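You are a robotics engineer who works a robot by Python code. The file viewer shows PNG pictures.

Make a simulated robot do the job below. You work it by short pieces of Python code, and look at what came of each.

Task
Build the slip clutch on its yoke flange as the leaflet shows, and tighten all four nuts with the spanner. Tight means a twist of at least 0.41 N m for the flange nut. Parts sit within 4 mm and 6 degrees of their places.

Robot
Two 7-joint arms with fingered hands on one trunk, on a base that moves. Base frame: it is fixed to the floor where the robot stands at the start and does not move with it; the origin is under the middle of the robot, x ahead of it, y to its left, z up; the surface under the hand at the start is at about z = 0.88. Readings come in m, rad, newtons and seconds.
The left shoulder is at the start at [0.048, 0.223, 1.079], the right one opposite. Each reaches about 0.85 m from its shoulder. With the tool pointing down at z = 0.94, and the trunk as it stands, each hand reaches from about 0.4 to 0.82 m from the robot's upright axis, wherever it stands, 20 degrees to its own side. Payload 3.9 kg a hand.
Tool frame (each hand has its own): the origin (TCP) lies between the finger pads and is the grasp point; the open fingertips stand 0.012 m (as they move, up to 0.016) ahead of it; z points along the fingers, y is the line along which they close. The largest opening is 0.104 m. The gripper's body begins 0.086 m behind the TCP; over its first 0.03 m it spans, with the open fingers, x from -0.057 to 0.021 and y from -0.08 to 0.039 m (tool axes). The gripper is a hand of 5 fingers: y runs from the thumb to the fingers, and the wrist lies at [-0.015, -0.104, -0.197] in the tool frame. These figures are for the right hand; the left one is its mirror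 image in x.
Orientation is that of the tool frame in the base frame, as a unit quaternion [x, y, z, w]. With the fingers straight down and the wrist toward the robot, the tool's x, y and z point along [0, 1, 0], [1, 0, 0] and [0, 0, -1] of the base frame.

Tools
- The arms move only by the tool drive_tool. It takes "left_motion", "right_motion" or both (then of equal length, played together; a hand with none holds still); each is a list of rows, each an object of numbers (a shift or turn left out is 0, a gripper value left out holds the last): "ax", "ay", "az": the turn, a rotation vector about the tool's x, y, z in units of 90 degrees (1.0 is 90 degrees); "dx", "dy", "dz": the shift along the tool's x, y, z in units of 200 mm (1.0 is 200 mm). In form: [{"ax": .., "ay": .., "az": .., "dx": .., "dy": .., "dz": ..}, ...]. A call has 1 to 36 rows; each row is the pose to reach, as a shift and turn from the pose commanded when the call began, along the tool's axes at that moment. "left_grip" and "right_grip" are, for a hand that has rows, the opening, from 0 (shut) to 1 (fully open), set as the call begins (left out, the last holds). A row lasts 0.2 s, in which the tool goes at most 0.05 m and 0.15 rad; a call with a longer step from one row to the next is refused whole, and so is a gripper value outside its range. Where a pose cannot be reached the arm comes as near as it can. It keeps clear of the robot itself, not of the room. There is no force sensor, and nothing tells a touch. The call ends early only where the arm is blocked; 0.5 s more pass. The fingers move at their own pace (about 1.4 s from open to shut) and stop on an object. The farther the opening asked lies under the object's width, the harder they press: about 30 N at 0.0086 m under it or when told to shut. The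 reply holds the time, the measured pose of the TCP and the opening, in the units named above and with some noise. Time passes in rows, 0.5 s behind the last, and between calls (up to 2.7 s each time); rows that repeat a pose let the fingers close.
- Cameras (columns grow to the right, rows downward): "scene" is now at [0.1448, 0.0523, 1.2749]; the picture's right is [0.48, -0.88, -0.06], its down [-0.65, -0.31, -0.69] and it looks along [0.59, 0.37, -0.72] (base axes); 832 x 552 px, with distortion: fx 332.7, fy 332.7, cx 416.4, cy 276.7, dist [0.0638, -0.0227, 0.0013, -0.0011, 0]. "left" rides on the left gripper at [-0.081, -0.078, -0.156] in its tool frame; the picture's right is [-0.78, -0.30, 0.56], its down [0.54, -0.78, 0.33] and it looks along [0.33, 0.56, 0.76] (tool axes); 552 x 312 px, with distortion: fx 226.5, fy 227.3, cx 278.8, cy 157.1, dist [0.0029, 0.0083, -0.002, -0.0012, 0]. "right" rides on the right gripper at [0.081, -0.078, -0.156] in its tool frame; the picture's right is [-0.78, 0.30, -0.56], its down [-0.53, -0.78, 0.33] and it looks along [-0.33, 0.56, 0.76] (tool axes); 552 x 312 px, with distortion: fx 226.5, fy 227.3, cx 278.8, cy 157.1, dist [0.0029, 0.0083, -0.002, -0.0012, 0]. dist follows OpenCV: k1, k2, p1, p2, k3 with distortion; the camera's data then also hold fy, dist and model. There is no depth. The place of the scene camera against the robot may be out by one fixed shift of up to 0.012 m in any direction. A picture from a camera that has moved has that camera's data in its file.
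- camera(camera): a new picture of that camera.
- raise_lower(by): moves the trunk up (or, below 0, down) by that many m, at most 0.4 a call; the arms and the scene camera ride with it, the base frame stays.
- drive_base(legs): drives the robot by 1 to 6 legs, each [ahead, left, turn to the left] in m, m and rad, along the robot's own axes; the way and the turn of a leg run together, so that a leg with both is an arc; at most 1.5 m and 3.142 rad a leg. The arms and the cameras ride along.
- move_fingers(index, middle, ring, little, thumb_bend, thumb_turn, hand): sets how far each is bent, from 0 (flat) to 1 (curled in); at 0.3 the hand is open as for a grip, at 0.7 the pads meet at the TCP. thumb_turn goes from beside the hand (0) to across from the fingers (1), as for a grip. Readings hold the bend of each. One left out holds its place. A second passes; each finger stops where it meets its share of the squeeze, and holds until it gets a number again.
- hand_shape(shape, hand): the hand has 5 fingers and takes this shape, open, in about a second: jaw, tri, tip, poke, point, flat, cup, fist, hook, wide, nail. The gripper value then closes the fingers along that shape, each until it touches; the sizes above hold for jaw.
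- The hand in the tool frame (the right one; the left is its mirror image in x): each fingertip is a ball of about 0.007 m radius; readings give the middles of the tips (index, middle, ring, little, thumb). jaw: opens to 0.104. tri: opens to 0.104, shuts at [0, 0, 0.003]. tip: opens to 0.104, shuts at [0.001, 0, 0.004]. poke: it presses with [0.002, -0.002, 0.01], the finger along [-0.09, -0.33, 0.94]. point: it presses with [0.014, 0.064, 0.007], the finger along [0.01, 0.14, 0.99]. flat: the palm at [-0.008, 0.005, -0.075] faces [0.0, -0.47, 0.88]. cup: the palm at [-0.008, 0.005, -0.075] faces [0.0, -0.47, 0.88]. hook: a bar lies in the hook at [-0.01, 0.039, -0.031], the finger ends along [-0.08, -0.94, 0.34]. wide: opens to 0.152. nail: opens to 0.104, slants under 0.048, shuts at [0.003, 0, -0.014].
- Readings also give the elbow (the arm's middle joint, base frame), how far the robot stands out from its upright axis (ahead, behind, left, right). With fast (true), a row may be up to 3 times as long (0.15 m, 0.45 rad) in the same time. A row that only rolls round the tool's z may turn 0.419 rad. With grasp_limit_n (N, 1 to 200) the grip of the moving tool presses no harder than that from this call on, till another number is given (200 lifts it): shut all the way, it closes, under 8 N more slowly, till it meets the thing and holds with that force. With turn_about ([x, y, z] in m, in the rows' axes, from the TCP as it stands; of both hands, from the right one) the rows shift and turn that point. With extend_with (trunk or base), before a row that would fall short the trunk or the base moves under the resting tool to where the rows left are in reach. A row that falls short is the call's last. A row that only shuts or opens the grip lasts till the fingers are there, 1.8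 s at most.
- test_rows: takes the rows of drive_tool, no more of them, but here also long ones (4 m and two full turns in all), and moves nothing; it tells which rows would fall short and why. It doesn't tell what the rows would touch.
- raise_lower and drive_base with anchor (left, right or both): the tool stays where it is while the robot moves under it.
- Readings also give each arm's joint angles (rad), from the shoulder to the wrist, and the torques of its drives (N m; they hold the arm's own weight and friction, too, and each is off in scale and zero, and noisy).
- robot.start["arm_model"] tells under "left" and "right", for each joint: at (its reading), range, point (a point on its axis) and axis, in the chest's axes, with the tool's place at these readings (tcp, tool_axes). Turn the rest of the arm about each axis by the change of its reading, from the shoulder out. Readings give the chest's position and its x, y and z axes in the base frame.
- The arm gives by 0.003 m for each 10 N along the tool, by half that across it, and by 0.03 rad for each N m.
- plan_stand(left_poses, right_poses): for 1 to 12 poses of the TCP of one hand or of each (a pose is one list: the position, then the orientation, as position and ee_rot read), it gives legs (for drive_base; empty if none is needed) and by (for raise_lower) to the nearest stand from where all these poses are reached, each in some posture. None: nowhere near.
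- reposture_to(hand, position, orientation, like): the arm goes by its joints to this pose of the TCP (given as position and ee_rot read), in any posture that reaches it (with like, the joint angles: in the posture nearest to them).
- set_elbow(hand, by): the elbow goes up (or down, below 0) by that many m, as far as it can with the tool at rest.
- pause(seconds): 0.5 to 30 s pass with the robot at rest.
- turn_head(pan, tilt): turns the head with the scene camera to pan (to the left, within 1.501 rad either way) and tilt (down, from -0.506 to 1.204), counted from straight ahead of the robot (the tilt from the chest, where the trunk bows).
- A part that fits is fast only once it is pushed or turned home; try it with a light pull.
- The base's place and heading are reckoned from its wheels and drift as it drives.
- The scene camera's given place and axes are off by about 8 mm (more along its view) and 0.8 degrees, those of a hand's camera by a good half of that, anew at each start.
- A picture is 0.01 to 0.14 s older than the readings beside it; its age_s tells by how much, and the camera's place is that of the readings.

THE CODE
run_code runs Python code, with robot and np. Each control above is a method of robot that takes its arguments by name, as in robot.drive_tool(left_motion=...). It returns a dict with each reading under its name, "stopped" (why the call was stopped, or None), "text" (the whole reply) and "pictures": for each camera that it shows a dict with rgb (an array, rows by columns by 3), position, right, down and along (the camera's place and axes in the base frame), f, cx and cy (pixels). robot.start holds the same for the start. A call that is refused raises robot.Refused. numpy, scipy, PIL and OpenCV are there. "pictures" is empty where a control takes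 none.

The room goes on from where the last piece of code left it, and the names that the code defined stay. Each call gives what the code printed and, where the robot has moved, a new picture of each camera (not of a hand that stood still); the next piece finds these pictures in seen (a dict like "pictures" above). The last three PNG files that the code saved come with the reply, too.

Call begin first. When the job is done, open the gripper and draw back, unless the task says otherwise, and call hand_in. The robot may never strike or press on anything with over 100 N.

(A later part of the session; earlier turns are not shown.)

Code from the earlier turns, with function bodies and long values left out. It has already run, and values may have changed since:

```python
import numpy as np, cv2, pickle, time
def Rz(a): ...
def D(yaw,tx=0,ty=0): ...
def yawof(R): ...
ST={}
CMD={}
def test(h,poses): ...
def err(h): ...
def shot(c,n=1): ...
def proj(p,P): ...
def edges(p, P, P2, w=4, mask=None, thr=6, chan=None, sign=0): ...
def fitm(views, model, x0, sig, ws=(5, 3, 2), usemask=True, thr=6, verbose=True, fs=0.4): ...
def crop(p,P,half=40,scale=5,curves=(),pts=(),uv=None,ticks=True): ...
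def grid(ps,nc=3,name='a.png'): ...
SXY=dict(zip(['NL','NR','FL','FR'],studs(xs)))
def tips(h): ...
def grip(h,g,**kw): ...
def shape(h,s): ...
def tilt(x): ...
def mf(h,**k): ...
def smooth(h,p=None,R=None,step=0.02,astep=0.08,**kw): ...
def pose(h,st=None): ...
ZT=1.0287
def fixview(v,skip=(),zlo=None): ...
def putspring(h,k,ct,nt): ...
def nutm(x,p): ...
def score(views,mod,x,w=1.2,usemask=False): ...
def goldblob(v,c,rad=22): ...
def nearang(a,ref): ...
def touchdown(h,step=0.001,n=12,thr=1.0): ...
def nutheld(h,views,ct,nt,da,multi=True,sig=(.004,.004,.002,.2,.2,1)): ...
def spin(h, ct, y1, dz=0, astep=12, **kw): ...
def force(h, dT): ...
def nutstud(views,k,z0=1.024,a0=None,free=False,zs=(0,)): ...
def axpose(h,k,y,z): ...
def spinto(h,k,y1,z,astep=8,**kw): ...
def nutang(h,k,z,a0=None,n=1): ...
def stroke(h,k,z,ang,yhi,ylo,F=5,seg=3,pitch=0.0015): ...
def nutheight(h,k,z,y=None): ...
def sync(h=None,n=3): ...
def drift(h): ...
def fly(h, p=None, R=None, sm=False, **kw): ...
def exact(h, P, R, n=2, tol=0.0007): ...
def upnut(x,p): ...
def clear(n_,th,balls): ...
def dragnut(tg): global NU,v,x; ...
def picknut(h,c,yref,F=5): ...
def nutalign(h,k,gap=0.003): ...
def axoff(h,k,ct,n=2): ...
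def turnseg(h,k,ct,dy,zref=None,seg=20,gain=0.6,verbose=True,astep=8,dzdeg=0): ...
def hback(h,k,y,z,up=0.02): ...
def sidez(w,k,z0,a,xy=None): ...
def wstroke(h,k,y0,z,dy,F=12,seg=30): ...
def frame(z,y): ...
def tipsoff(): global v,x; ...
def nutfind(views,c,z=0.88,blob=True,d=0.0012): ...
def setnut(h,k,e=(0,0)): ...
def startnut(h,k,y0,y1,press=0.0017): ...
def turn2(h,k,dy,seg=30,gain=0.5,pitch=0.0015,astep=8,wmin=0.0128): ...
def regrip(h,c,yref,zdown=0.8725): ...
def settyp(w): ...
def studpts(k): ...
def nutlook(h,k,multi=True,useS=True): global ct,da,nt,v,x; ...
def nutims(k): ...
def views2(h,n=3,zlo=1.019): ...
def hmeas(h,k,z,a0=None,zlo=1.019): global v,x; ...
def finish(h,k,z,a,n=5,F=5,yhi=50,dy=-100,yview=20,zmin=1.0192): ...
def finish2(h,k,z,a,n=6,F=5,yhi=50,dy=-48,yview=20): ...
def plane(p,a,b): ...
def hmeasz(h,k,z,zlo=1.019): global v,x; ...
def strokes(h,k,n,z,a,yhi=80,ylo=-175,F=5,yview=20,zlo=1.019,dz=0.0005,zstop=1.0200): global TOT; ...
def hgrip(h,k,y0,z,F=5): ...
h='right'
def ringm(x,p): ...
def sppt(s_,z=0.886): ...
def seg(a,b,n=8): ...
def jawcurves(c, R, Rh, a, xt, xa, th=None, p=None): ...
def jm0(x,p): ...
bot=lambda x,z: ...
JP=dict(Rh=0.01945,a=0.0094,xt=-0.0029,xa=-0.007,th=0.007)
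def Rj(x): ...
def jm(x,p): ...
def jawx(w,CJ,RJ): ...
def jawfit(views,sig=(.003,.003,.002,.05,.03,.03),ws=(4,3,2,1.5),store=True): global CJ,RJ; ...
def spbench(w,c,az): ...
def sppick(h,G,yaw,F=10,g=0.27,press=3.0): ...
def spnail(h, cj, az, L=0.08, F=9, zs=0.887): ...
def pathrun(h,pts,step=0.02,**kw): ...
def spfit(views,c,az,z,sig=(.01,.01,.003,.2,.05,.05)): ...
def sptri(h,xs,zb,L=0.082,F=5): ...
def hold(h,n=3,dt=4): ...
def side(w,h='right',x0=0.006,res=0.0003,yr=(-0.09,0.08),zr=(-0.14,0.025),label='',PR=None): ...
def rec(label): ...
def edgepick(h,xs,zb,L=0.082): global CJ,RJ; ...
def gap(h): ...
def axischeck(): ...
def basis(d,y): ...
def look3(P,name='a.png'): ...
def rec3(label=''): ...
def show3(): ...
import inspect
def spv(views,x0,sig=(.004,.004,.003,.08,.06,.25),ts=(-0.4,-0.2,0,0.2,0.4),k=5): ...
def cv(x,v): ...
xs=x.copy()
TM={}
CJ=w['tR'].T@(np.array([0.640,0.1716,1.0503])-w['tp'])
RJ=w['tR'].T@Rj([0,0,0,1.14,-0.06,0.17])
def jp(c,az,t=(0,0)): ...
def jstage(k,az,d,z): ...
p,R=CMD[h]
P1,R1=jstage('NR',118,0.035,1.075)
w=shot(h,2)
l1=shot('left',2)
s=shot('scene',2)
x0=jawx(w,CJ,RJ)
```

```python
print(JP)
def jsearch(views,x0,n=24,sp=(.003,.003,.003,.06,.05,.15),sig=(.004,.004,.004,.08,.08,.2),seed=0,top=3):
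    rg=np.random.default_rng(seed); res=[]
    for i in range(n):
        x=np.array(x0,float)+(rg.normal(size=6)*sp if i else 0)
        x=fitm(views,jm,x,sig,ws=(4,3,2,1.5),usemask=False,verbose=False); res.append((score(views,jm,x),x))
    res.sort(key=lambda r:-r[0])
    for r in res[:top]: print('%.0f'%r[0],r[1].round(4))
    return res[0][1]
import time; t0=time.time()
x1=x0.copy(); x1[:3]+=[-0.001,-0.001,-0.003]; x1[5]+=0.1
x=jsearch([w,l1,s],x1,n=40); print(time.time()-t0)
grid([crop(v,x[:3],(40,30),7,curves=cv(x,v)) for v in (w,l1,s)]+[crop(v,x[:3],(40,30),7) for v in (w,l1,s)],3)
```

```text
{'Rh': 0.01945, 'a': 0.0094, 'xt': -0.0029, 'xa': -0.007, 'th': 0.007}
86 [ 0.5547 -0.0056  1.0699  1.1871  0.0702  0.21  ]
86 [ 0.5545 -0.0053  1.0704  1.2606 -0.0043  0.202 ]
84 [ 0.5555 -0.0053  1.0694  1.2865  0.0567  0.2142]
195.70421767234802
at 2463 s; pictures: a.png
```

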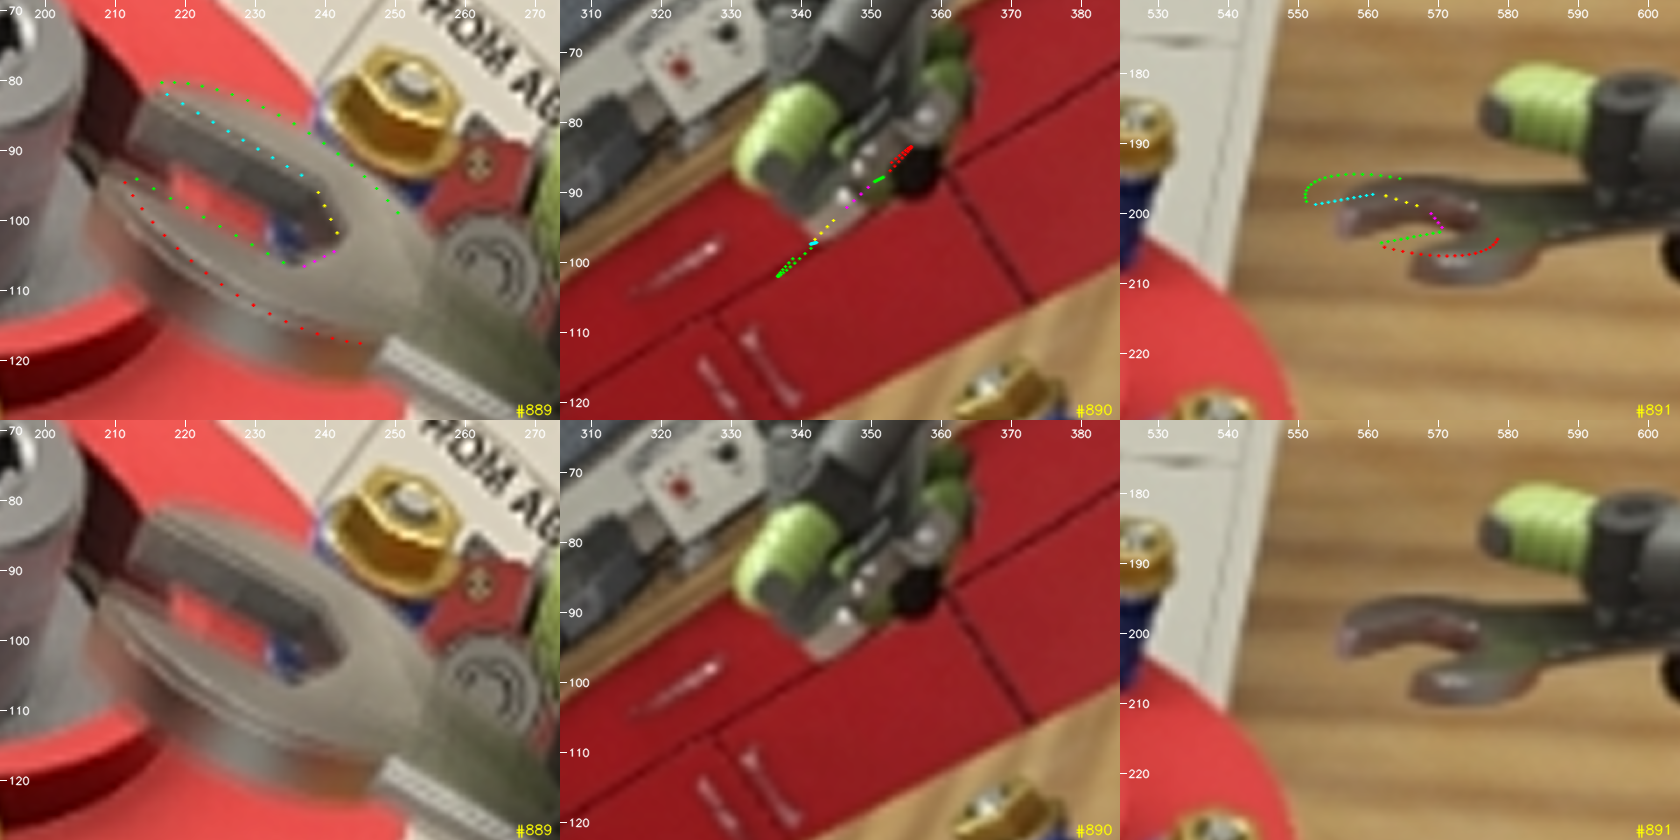

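```python
from scipy.optimize import least_squares
studs=np.array([[*SXY[k],ZT] for k in ('NL','NR','FL','FR')])
for v in (w,l1,s): print(proj(v,studs).round(1).tolist())
grid([crop(v,[0.591,0.0789,1.02],hh,sc,pts=list(studs)) for v,hh,sc in ((w,(120,80),4),(l1,(60,50),8),(s,(60,40),8))],2,'b.png')
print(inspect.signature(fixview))
```

```text
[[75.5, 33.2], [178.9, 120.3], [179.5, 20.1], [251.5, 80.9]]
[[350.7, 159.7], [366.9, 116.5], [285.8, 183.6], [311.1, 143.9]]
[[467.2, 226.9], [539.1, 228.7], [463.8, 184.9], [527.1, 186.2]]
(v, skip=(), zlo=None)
at 2463 s; pictures: b.png
```

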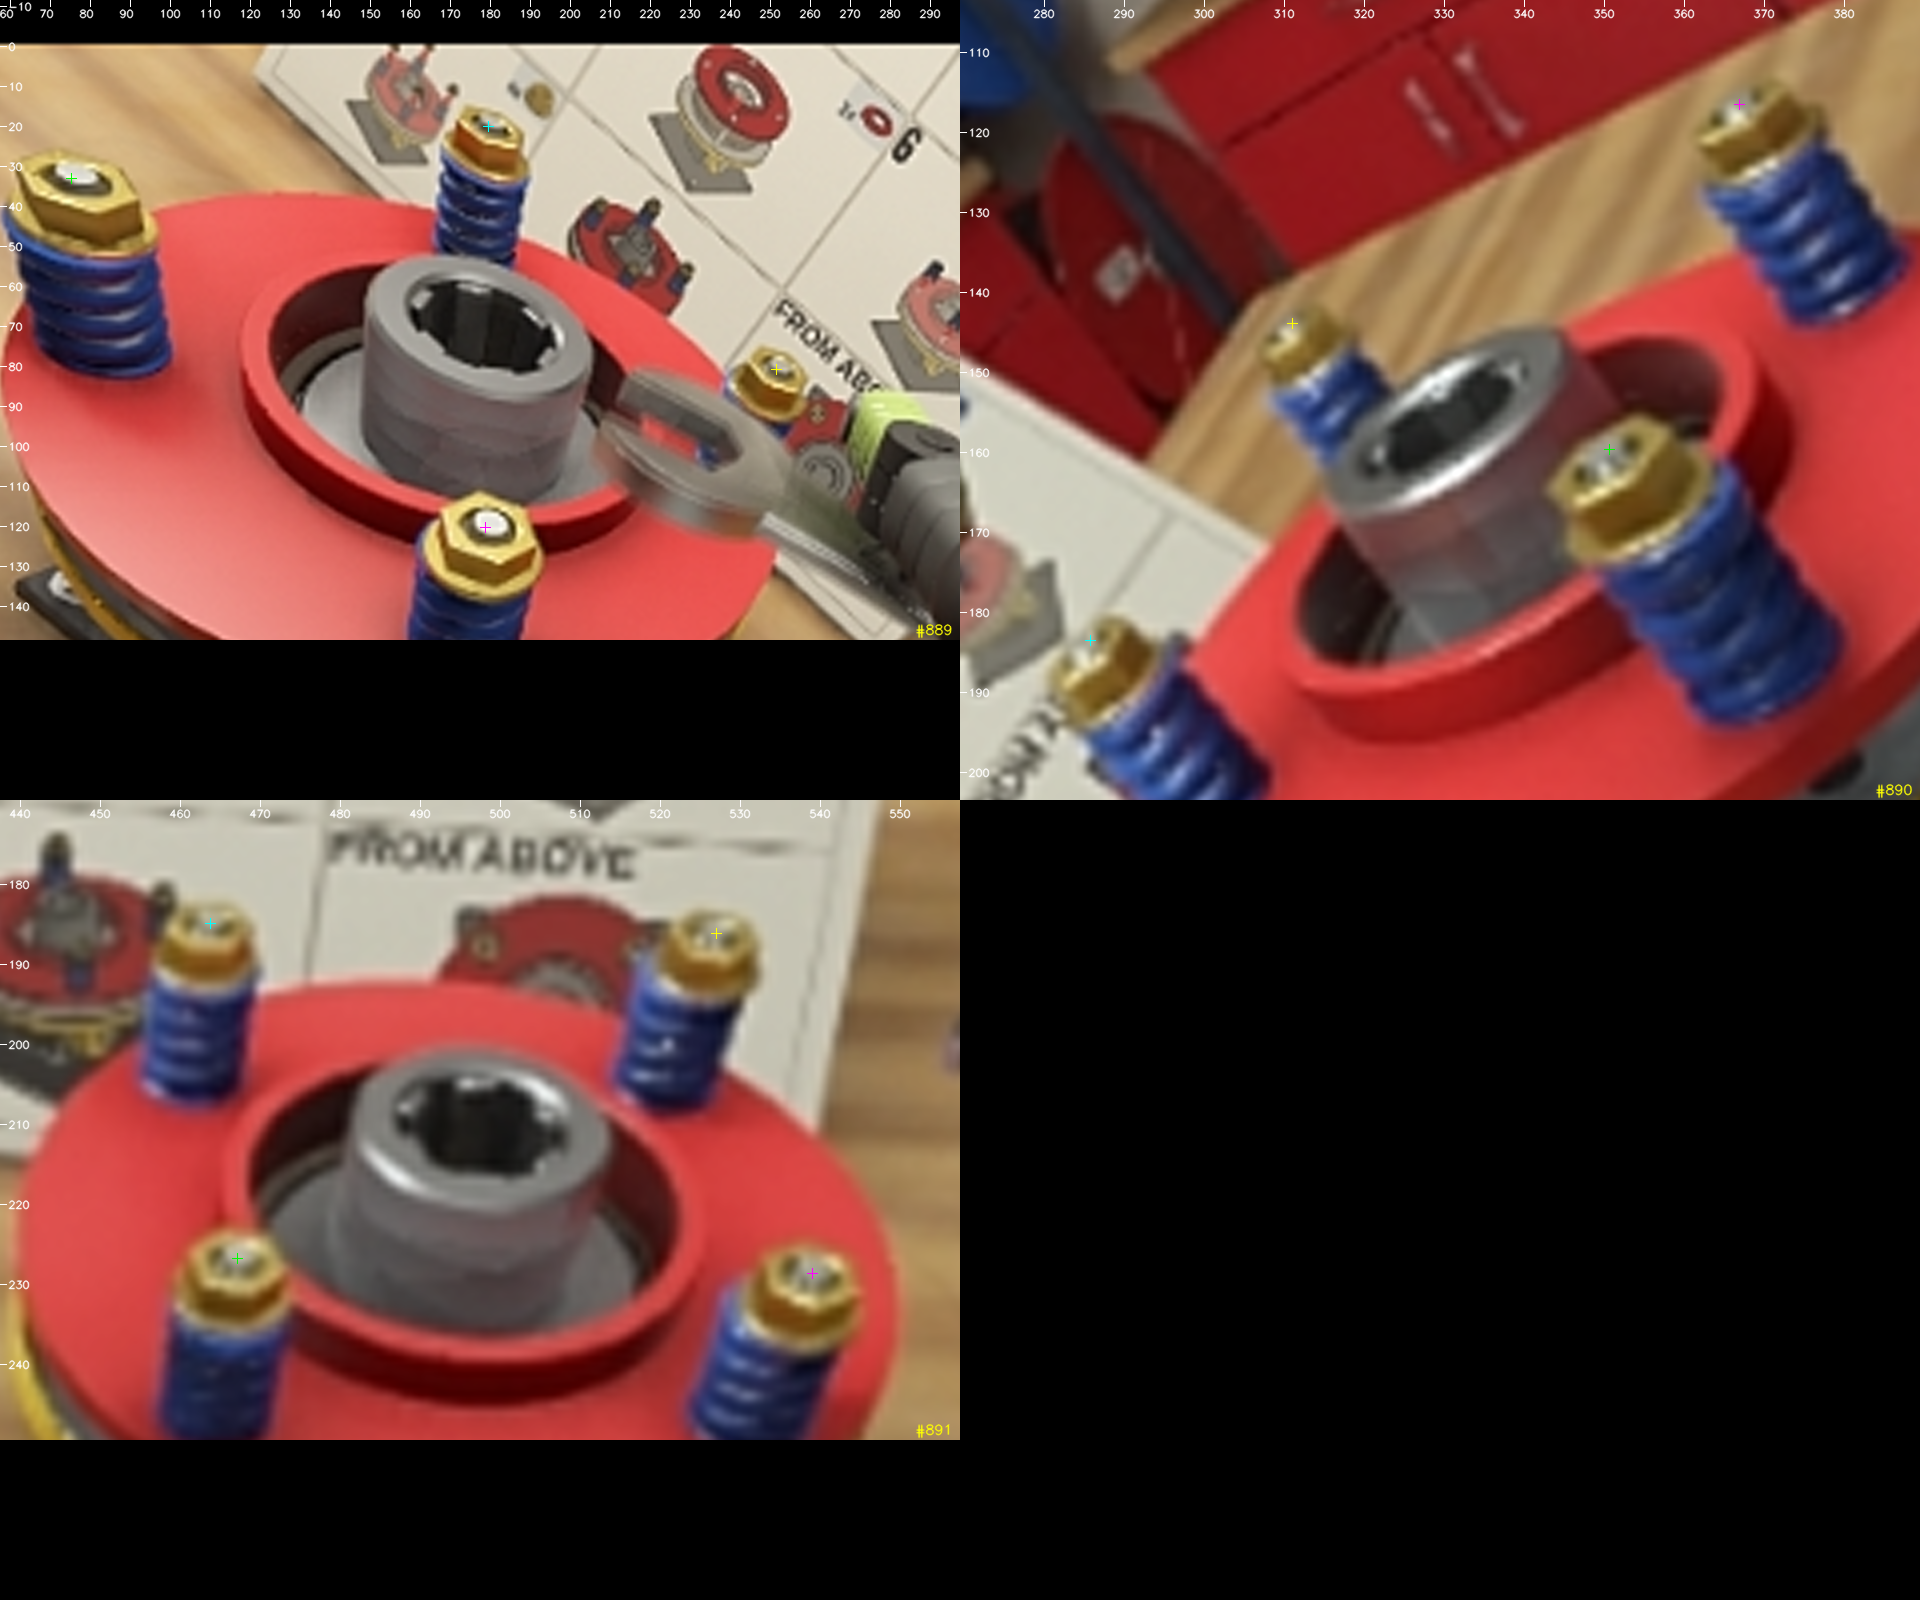

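```python
def kfit(obs,x0,sig=(.02,.02,.02,.3,.1,.3)):
    def f(x):
        r=[(x-x0)/np.array(sig)]
        for v,q,uv in obs: r.append((proj(v,(x[:3]+Rj(x)@np.array(q)/1e3)[None])[0]-uv)/0.7)
        return np.concatenate(r)
    o=least_squares(f,np.array(x0,float),x_scale=sig); print(o.x.round(4),(o.fun[6:]*0.7).round(1)); return o.x
obs=[(w,(17,-9.4,0),(215,83.5)),(w,(17,9.4,0),(208.5,94.5)),(w,(-2.9,-9.4,0),(238,96)),(w,(-7,0,0),(243,102.5)),(w,(-2.9,9.4,0),(236.5,106.5)),(w,(17,-9.4,-7),(212,88.5)),
 (l1,(17,-9.4,-3.5),(346.5,90.5)),(l1,(17,9.4,-3.5),(357.5,79.5)),(s,(17,-9.4,-3.5),(557,201)),(s,(17,9.4,-3.5),(567,207))]
x=kfit(obs,np.array([0.55,-0.008,1.072,1.18,0,0.1]))
x2=fitm([w,s],jm,x,(.0015,.0015,.0015,.04,.04,.06),ws=(2,1.5),usemask=False,verbose=False); print(x2.round(4),score([w,s],jm,x2))
grid([crop(v,x[:3],(40,30),7,curves=cv(x,v)) for v in (w,l1,s)]+[crop(v,x[:3],(40,30),7,curves=cv(x2,v)) for v in (w,l1,s)],3)
```

```text
[ 0.5449 -0.0108  1.0786  1.1679 -0.0313  0.1925] [-1.  -1.8 -0.3 -1.1  2.  -0.9  0.8  1.2  0.3  1.  -1.3  1.4  1.1  0.1 -0.3  1.2  0.3  0.4 -0.2 -0.2]
[ 0.5452 -0.0103  1.0781  1.2331 -0.0116  0.2504] 60.913000384265054
at 2463 s; pictures: a.png
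```

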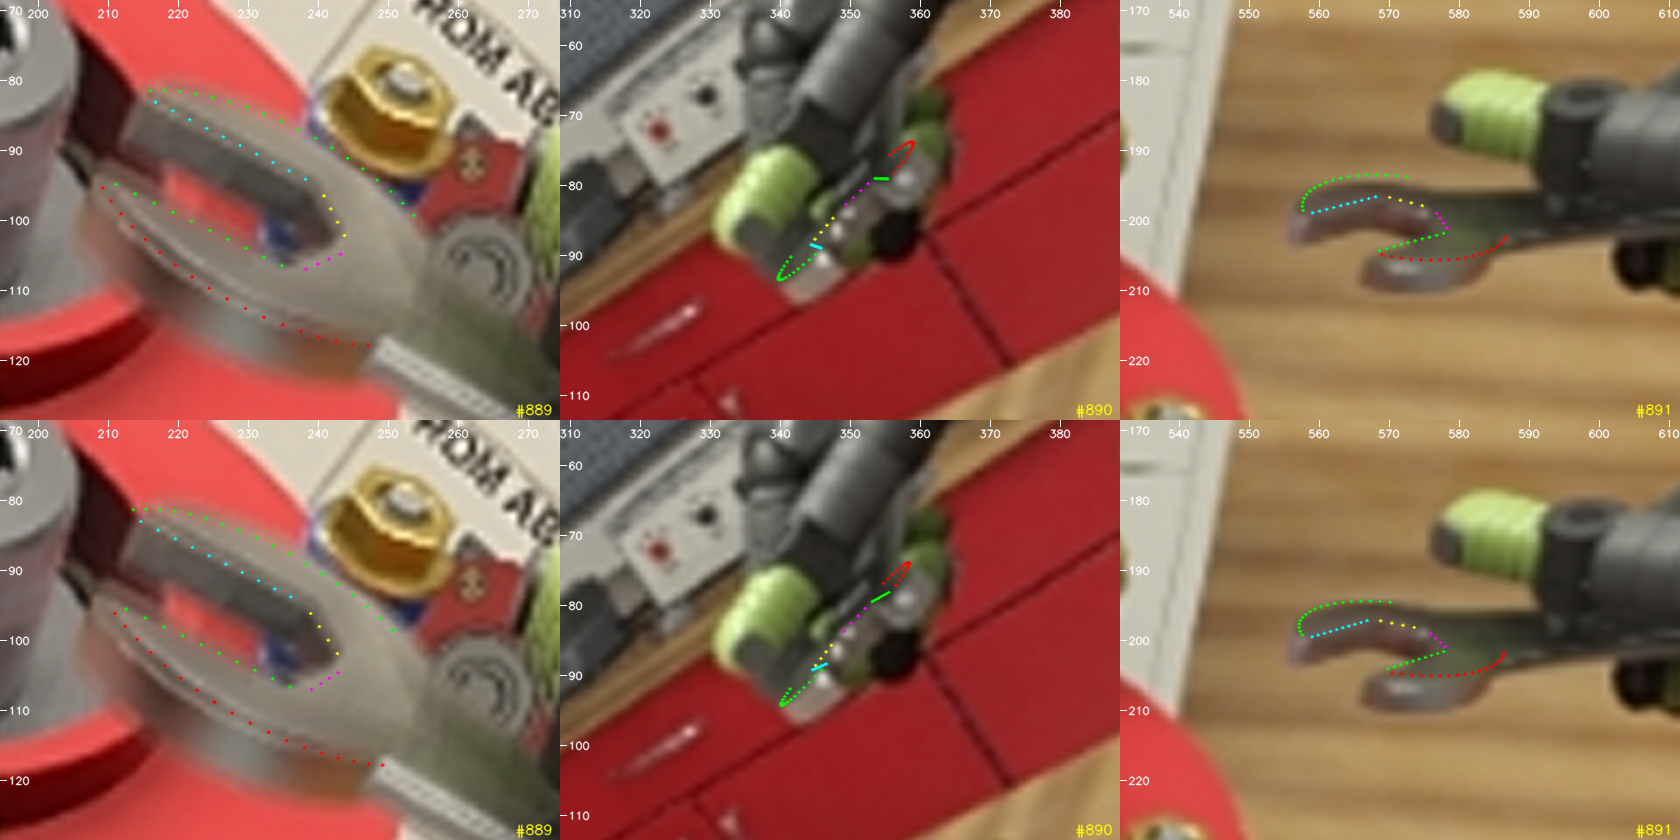

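```python
x=(x+x2)/2
def setj(w,x):
    global CJ,RJ
    CJ=w['tR'].T@(x[:3]-w['tp']); RJ=w['tR'].T@Rj(x); print('CJ',(CJ*1e3).round(1),'n',RJ[:,2].round(3),'az-yaw %.1f'%((x[3]*100-yawof(w['tR']))%360))
setj(w,x)
P1,R1=jstage('NR',118,0.034,1.06); print(P1,R1.round(3),yawof(R1))
smooth(h,P1,R1,step=0.01,astep=0.04); print(err(h))
P1,R1=jstage('NR',118,0.034,1.031)
smooth(h,P1,R1,step=0.008); print(err(h))
smooth('left',[0.50,0.16,1.10],D(-72,-40),step=0.03); print(err('left'))
def three(name='a.png',x=None,half=(40,30),sc=7,P=None):
    w=shot(h,2); l1=shot('left',2); s=shot('scene',2)
    x=jawx(w,CJ,RJ) if x is None else x
    P=x[:3] if P is None else P
    grid([crop(v,P,half,sc,curves=cv(x,v)) for v in (w,l1,s)]+[crop(v,P,half,sc) for v in (w,l1,s)],3,name)
    return w,l1,s,x
w,l1,s,x0=three(); print(x0.round(4))
```

```text
CJ [ 74.5  28.1 -33.7] n [ 0.134  0.381 -0.915] az-yaw 103.2
[ 0.5619 -0.0759  1.0085] [[-0.318  0.891  0.324]
 [ 0.938  0.248  0.24 ]
 [ 0.134  0.381 -0.915]] 15.562782918376842
(array([-0.2488,  1.6897,  0.5165]), array([ 0.1371,  0.0917, -0.1799]))
(array([1.1232, 1.3936, 1.3165]), array([ 0.1371,  0.0917, -0.1799]))
(array([-1.3496,  0.2255,  1.5   ]), array([-0.1638,  0.0173,  0.1533]))
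[ 0.5538 -0.0058  1.032   1.1782  0.0024  0.0016]
at 2469 s; pictures: scene, right, left, a.png
```

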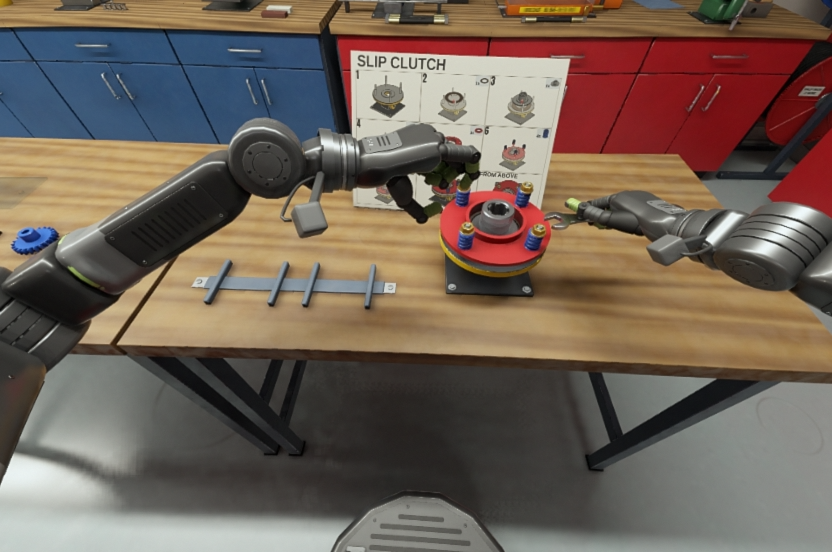

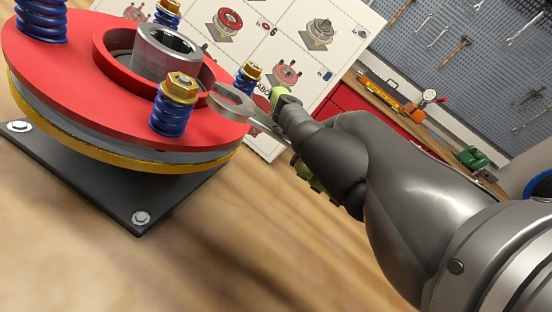

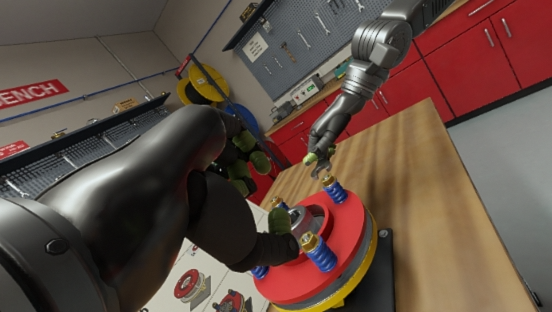

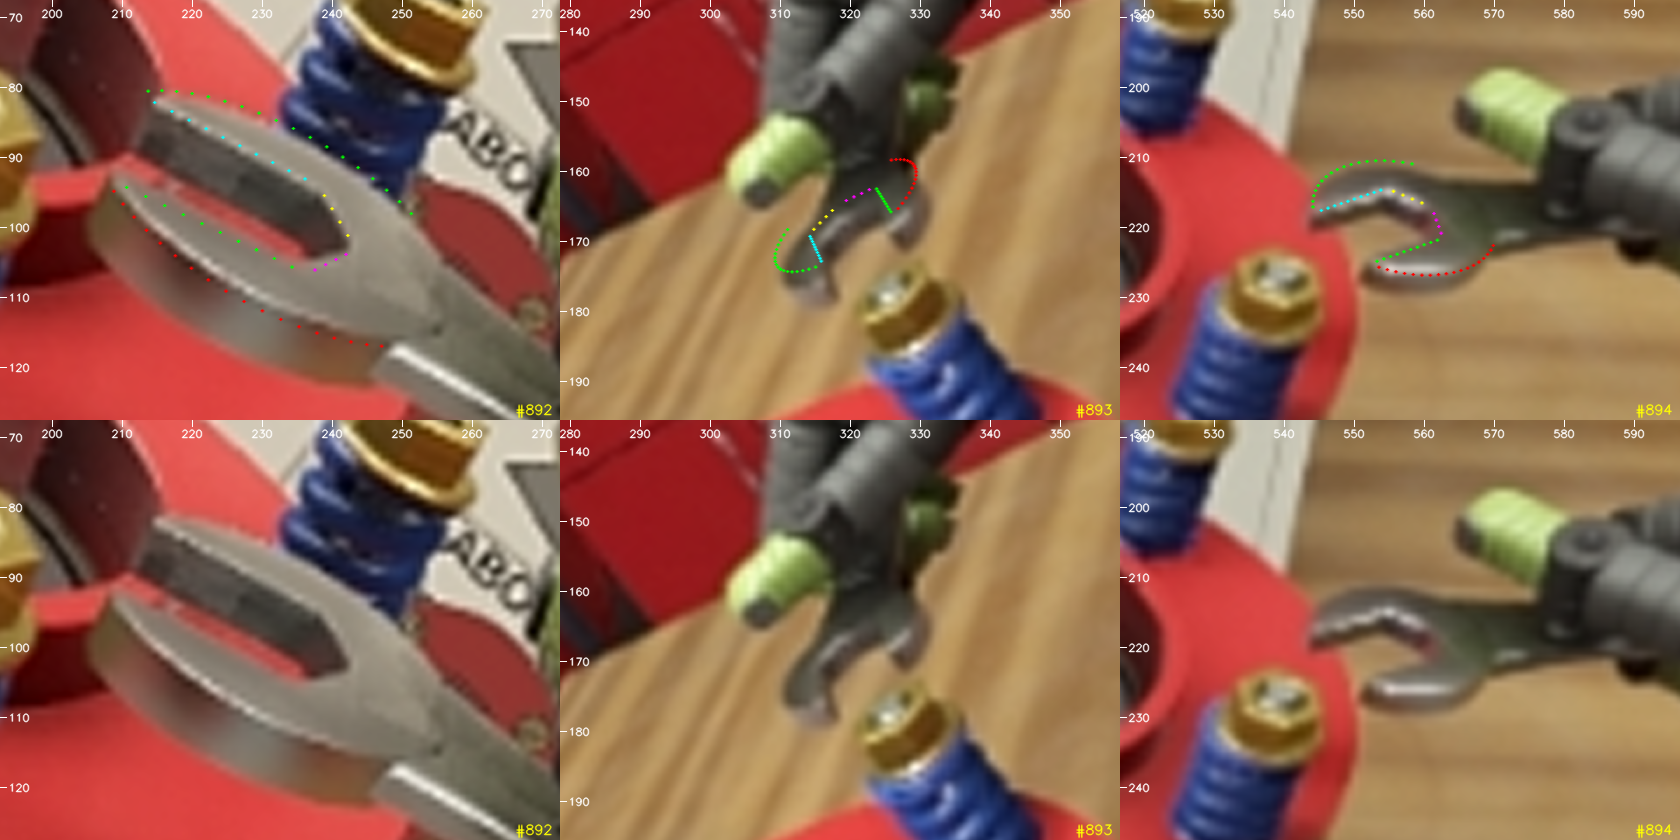

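```python
t0=time.time()
x1=x0.copy(); x1[5]+=0.06; x1[2]-=0.0005
x=fitm([w,l1,s],jm,x1,(.002,.002,.002,.04,.04,.08),ws=(2.5,1.5),usemask=False,verbose=False); print(x.round(4),score([w,l1,s],jm,x),time.time()-t0)
xw=fitm([w],jm,x,(.001,.001,.001,.04,.04,.08),ws=(2,1.5),usemask=False,verbose=False); print(xw.round(4),score([w],jm,xw))
for v in (w,l1,s): print(proj(v,studs[1:2]).round(1))
grid([crop(v,x[:3],(40,30),7,curves=cv(x,v),pts=[studs[1]]) for v in (w,l1,s)]+[crop(v,x[:3],(40,30),7,curves=cv(xw,v)) for v in (w,l1,s)],3)
```

```text
[ 0.5523 -0.0056  1.0326  1.1641 -0.0219  0.0495] 88.78373584207628 3.3578150272369385
[ 0.5529 -0.0057  1.0325  1.15   -0.0255  0.0434] 45.638852887019226
[[182.4  79.9]]
[[325.5 174.4]]
[[539.6 227. ]]
at 2469 s; pictures: a.png
```

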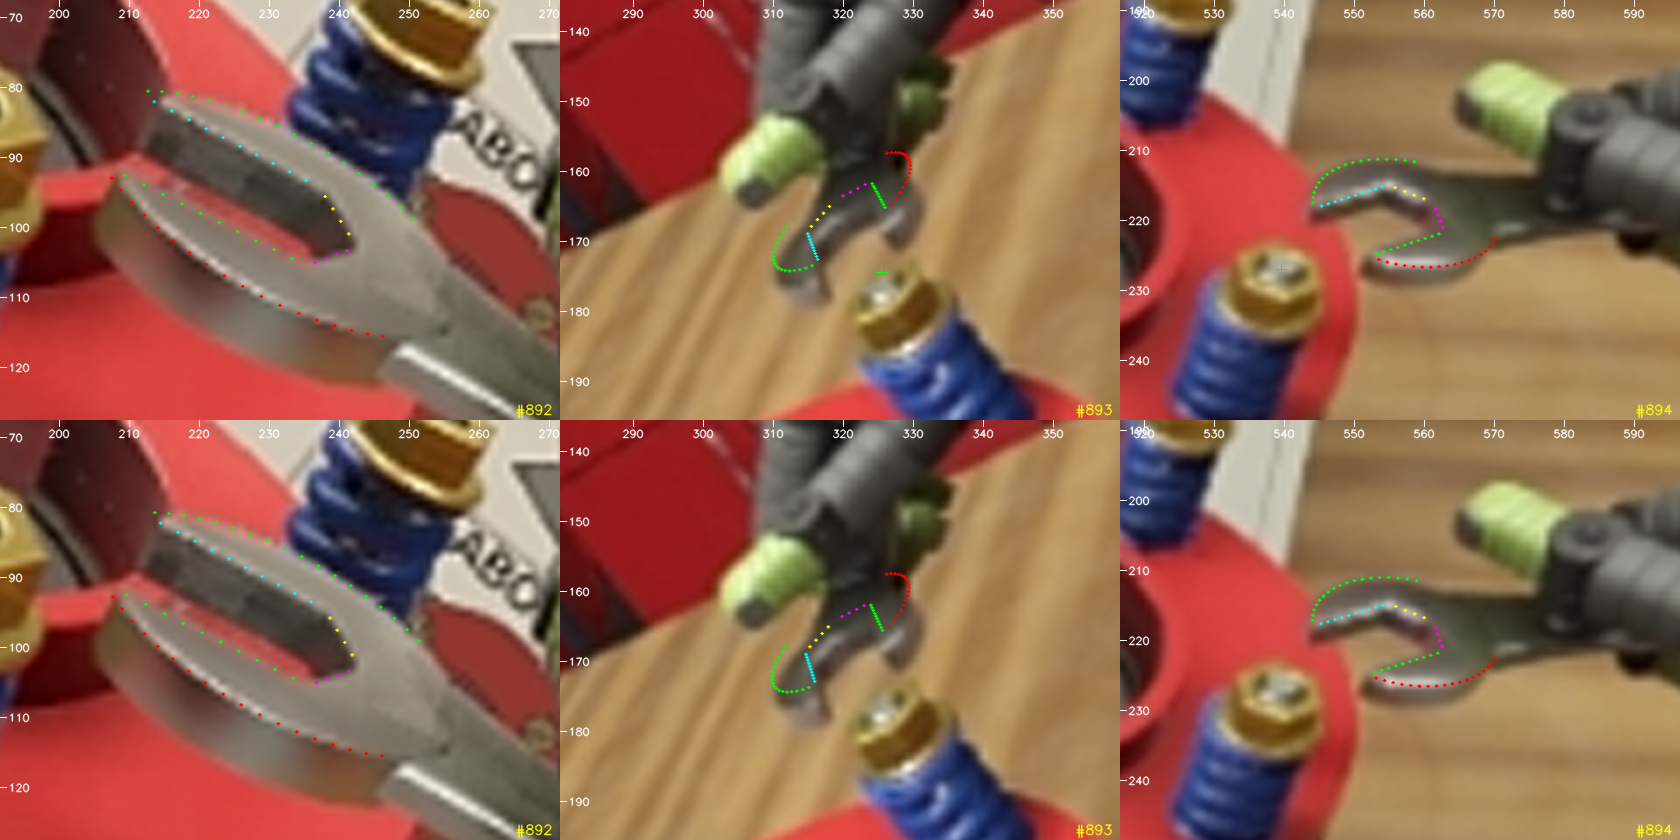

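```python
x[2]+=0.0003
setj(w,x)
def goj(c,az,step=0.004,**kw):
    P,R=jp(c,az); smooth(h,P,R,step=step,astep=0.03,**kw); return err(h)
def jat(k,az,d,z):
    a=np.radians(az); return np.array([SXY[k][0]-d*np.cos(a),SXY[k][1]-d*np.sin(a),z])
print(goj(jat('NR',118,0.028,1.0285),118))
print(jawx(dict(tp=pose(h)[0],tR=pose(h)[1]),CJ,RJ).round(4))
print(goj(jat('NR',118,0.016,1.0285),118))
w,l1,s,x0=three(P=studs[1]); print(x0.round(4),ST['right_joint torques'])
```

```text
CJ [ 75.3  27.2 -35. ] n [ 0.141  0.429 -0.892] az-yaw 101.1
(array([ 0.1392,  1.2082, -0.0667]), array([-0.0188, -0.0229, -0.1296]))
[ 0.5497 -0.0006  1.0284  1.1787 -0.0003 -0.0004]
(array([ 0.409 , -0.6351,  1.0333]), array([-0.0188, -0.0229, -0.1296]))
[ 0.5444  0.0082  1.0295  1.1787 -0.0003 -0.0004] [11.81, 3.42, 7.33, 1.28, -0.35, 1.22, -0.06]
at 2471 s; pictures: scene, right, a.png
```

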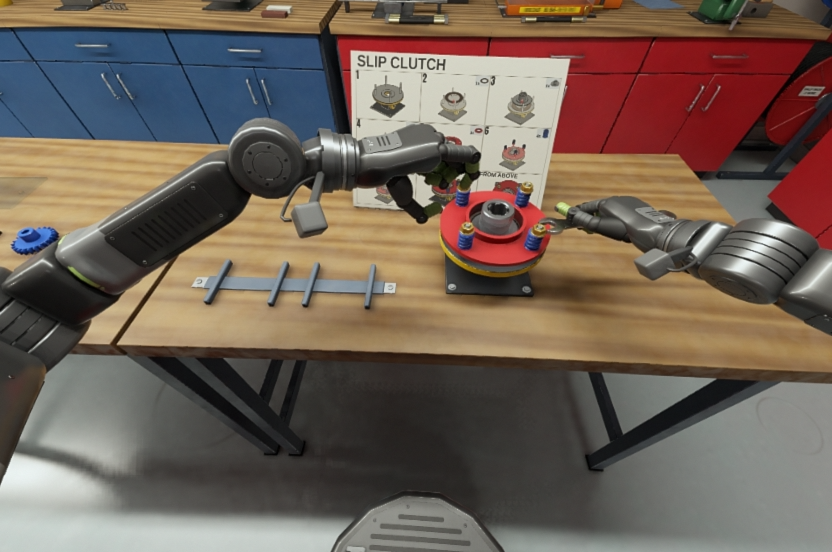

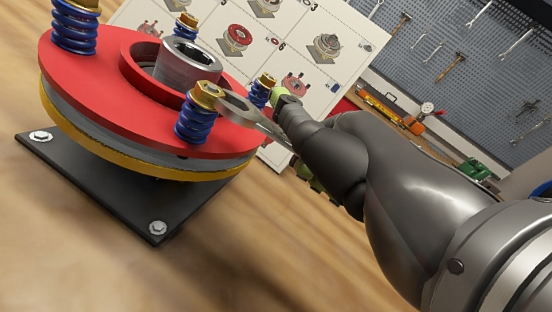

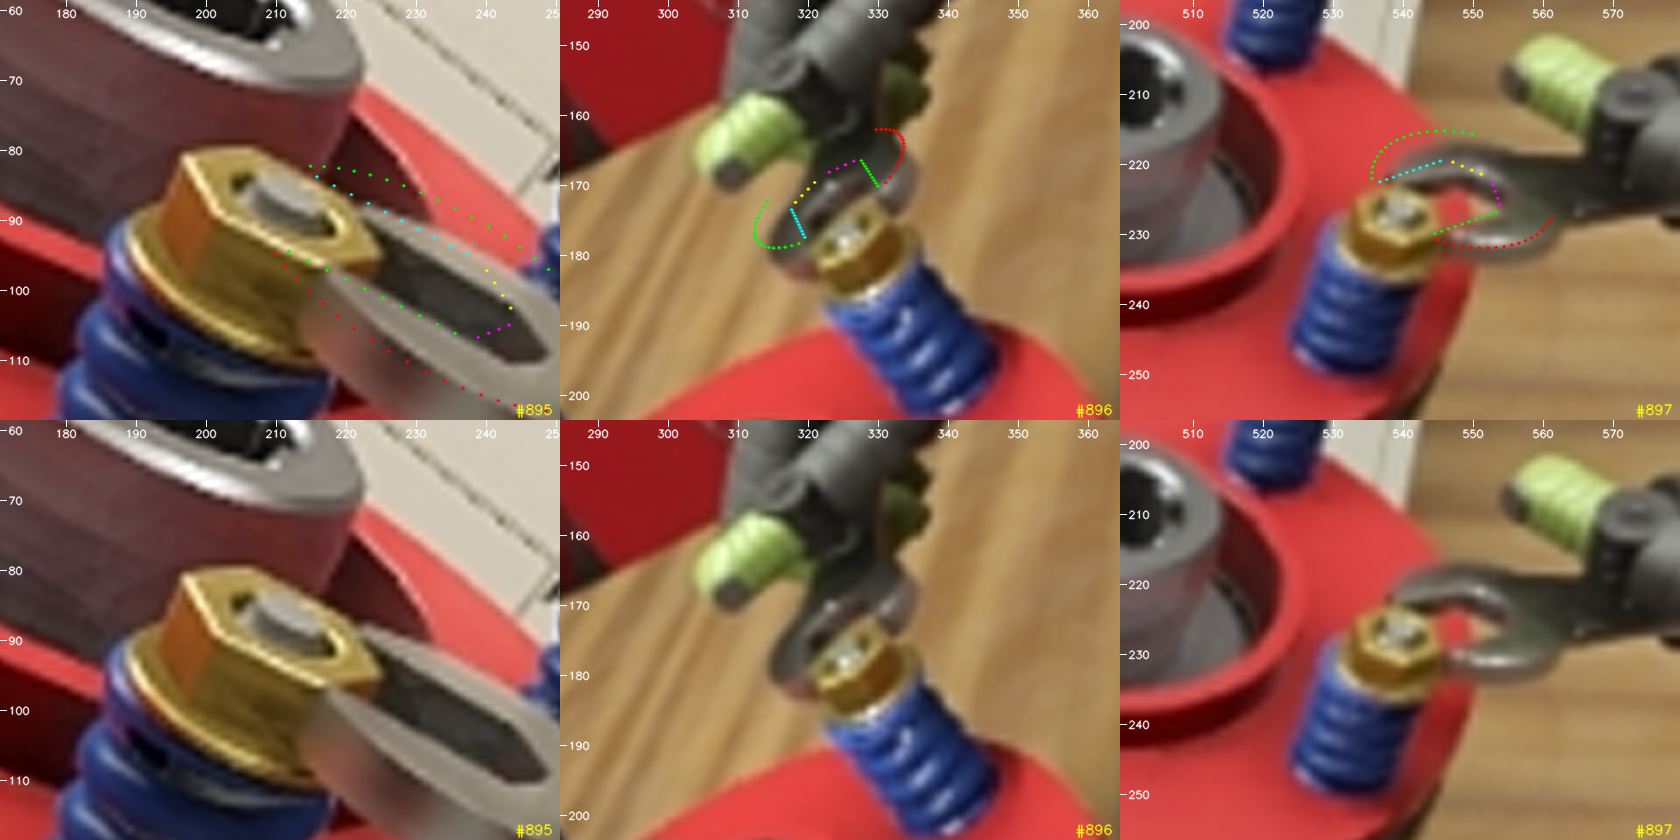

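```python
def shiftview(v,P,uv):
    # rotate the camera slightly so that P projects to uv
    v=dict(v); d=proj(v,np.array([P]))[0]-np.array(uv); print('view off',d.round(1)); return v,d
print(v.keys())
for v in (w,l1,s): print(proj(v,studs[1:2]).round(1))
```

```text
dict_keys(['position', 'right', 'down', 'along', 'f', 'cx', 'cy', 'fy', 'dist', 'model', 'age_s', 'rgb', 'name', 'st', 'id', 'pos0', 'R0', 'R'])
[[210.9  88.7]]
[[325.3 174.5]]
[[539.5 227. ]]
at 2471 s; pictures: none, as the robot has not moved
```

```python
def pin(v,P,uv):
    v=dict(v); d=np.array(uv)-proj(v,np.array([P]))[0]; v['cx']+=d[0]; v['cy']+=d[1]; return v
wp,lp,sp_=pin(w,studs[1],(211.5,86.3)),pin(l1,studs[1],(325.3,177)),pin(s,studs[1],(539.2,227))
print(proj(wp,studs[1:2]))
x1=x0.copy(); x1[:3]+=[0.002,-0.004,-0.0015]
x=fitm([wp,lp,sp_],jm,x1,(.002,.002,.002,.04,.04,.05),ws=(2.5,1.5),usemask=False,verbose=False); print(x.round(4),score([wp,lp,sp_],jm,x))
def hexc(k,a,z=1.028):
    t=np.radians(a+30+60*np.arange(7)); H=np.c_[SXY[k][0]+0.0098*np.cos(t),SXY[k][1]+0.0098*np.sin(t),np.full(7,z)]
    return np.concatenate([np.linspace(H[i],H[i+1],8) for i in range(6)])
def reln(k,x):
    d=Rj(x).T@(np.r_[SXY[k],1.028]-x[:3]); print('nut top in jaw frame (mm)',(d*1e3).round(1),'az %.1f'%(x[3]*100),'tilt',np.degrees(x[4:6]).round(1)); return d
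reln('NR',x)
grid([crop(v,x[:3],(30,24),9,curves=cv(x,v)+[hexc('NR',28)]) for v in (wp,lp,sp_)]+[crop(v,x[:3],(30,24),9) for v in (wp,lp,sp_)],3)
```

```text
[[211.5  86.3]]
[ 0.5451  0.0025  1.0275  1.1793 -0.014   0.0858] 93.35611218033583
nut top in jaw frame (mm) [22.1 -1.8  0. ] az 117.9 tilt [-0.8  4.9]
at 2471 s; pictures: a.png
```

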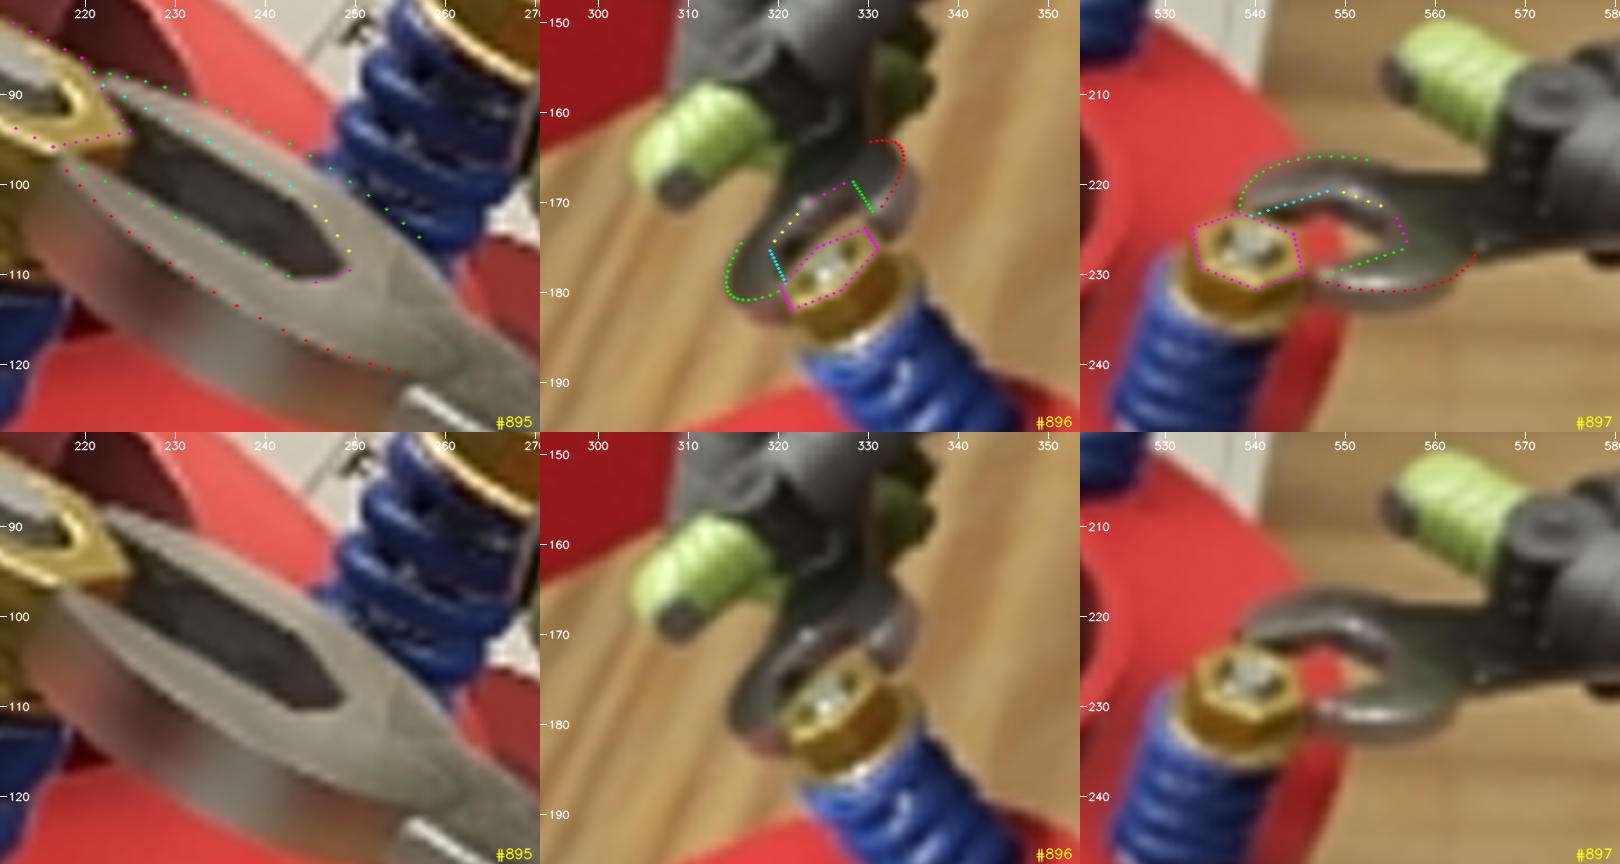

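```python
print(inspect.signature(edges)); c=jm(x,wp)[0]; print(len(c),c[0].shape,c[1].shape,c[1][:2])
def hexm(k,a,z=1.028):
    t=np.radians(a+30+60*np.arange(7)); H=np.c_[SXY[k][0]+0.0098*np.cos(t),SXY[k][1]+0.0098*np.sin(t),np.full(7,z)]
    return H
# move the hand so that the jaw (measured at x, relative to the nut) goes to a target
def corr(x,c,az,step=0.003,lev=True):
    p,R=pose(h); Rx=Rj(x)
    dR=(Rz(az)@Rx.T) if lev else Rz(az-x[3]*100)
    pn=np.array(c)+dR@(p-x[:3]); Rn=dR@R
    smooth(h,pn,Rn,step=step,astep=0.03); e=err(h)
    p2,R2=pose(h); xn=np.zeros(6); xn[:3]=p2+R2@R.T@(x[:3]-p); Rr=R2@R.T@Rx
    xn[3]=(az+((np.degrees(np.arctan2(Rr[1,0],Rr[0,0]))-az+180)%360-180))/100; xn[4]=-Rr[1,2]; xn[5]=Rr[0,2]
    return xn
xp=corr(x,jat('NR',118,0.026,1.0295),118); print(xp.round(4),err(h))
w=shot(h,2); l1=shot('left',2); s=shot('scene',2)
grid([crop(v,studs[1],(20,15),12,pts=[studs[1]],curves=[hexc('NR',28)]) for v in (w,l1,s)],3)
```

```text
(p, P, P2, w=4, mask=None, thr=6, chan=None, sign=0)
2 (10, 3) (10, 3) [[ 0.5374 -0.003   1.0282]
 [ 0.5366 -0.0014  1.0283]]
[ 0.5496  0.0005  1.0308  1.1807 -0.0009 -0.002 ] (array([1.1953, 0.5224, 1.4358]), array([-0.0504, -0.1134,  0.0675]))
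at 2473 s; pictures: scene, right, a.png
```

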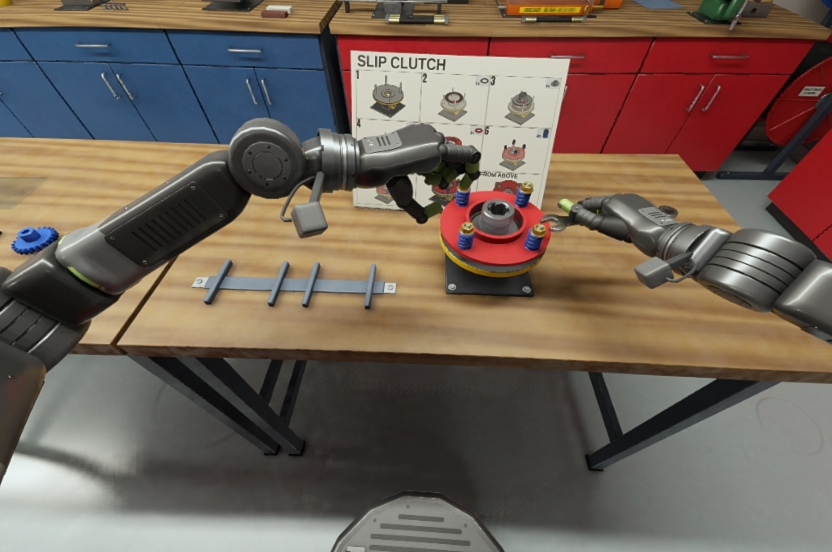

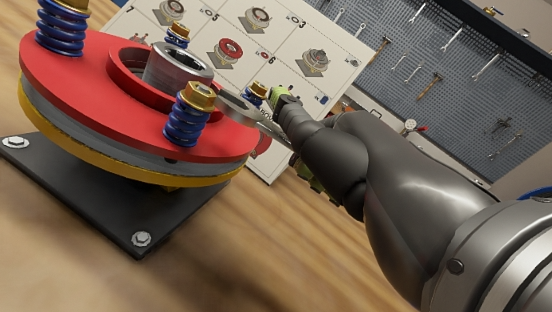

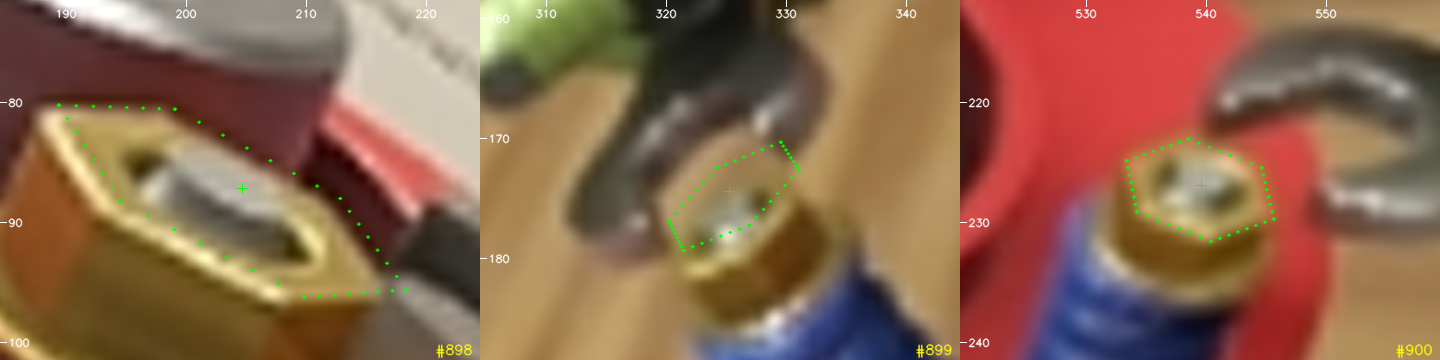

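```python
from scipy.ndimage import map_coordinates, gaussian_filter
def samp(img,uv): return np.stack([map_coordinates(img[...,c],[uv[...,1],uv[...,0]],order=1,mode='nearest') for c in range(3)],-1)
def pinauto(v,k,a,c0=(0,0),rng=3.5,ret=False):
    H=hexm(k,a); img=v['rgb'].astype(float); P=[];N=[]
    for i in range(6):
        q=proj(v,np.linspace(H[i],H[i+1],8)[1:-1]); t=q[-1]-q[0]; L=np.linalg.norm(t); P.append(q); N.append(np.tile([t[1]/L,-t[0]/L],(6,1))*1.0)
    P=np.concatenate(P); N=np.concatenate(N); N*=np.sign(((P-P.mean(0))*N).sum(1))[:,None]
    g=np.arange(-rng,rng+.01,.25); S=np.array([(a_+c0[0],b_+c0[1]) for a_ in g for b_ in g])
    Q=P[None]+S[:,None]; I=samp(img,Q-0.7*N); O=samp(img,Q+0.7*N)
    d=np.linalg.norm(I-O,axis=-1)*np.where((I-O)[...,:2].sum(-1)>0,1,0.3)
    sc=np.sqrt(d).mean(1); d=S[sc.argmax()]
    v=dict(v); v['cx']+=d[0]; v['cy']+=d[1]; v['pin']=d; return v
PIN={'w':(0,0),'l':(0,2.5),'s':(0,0)}
def meas(k,a,xp,views=None,name='a.png',sig=(.002,.002,.002,.04,.03,.05),use='wls'):
    vs=views or (shot(h,2),shot('left',2),shot('scene',2))
    vs=[pinauto(v,k,a,PIN[n],3.5 if n=='w' else 2) for v,n in zip(vs,'wls')]; print('pins',[v['pin'].tolist() for v in vs])
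    u=[v for v,n in zip(vs,'wls') if n in use]
    x=fitm(u,jm,np.array(xp),sig,ws=(3,2,1.5),usemask=False,verbose=False); print(x.round(4),'sc %.0f'%score(u,jm,x)); reln(k,x)
    c=(x[:3]+np.r_[SXY[k],1.028])/2
    grid([crop(v,c,(34,24),8,curves=cv(x,v)+[hexc(k,a)]) for v in vs]+[crop(v,c,(34,24),8) for v in vs],3,name)
    return x,vs
x,vs=meas('NR',28,xp,(w,l1,s))
```

```text
pins [[-2.0, 0.5], [0.5, 2.75], [-0.25, 0.0]]
[ 0.5474 -0.0001  1.0318  1.1902 -0.0142  0.0639] sc 105
nut top in jaw frame (mm) [25.4 -1.7 -4.2] az 119.0 tilt [-0.8  3.7]
at 2473 s; pictures: a.png
```

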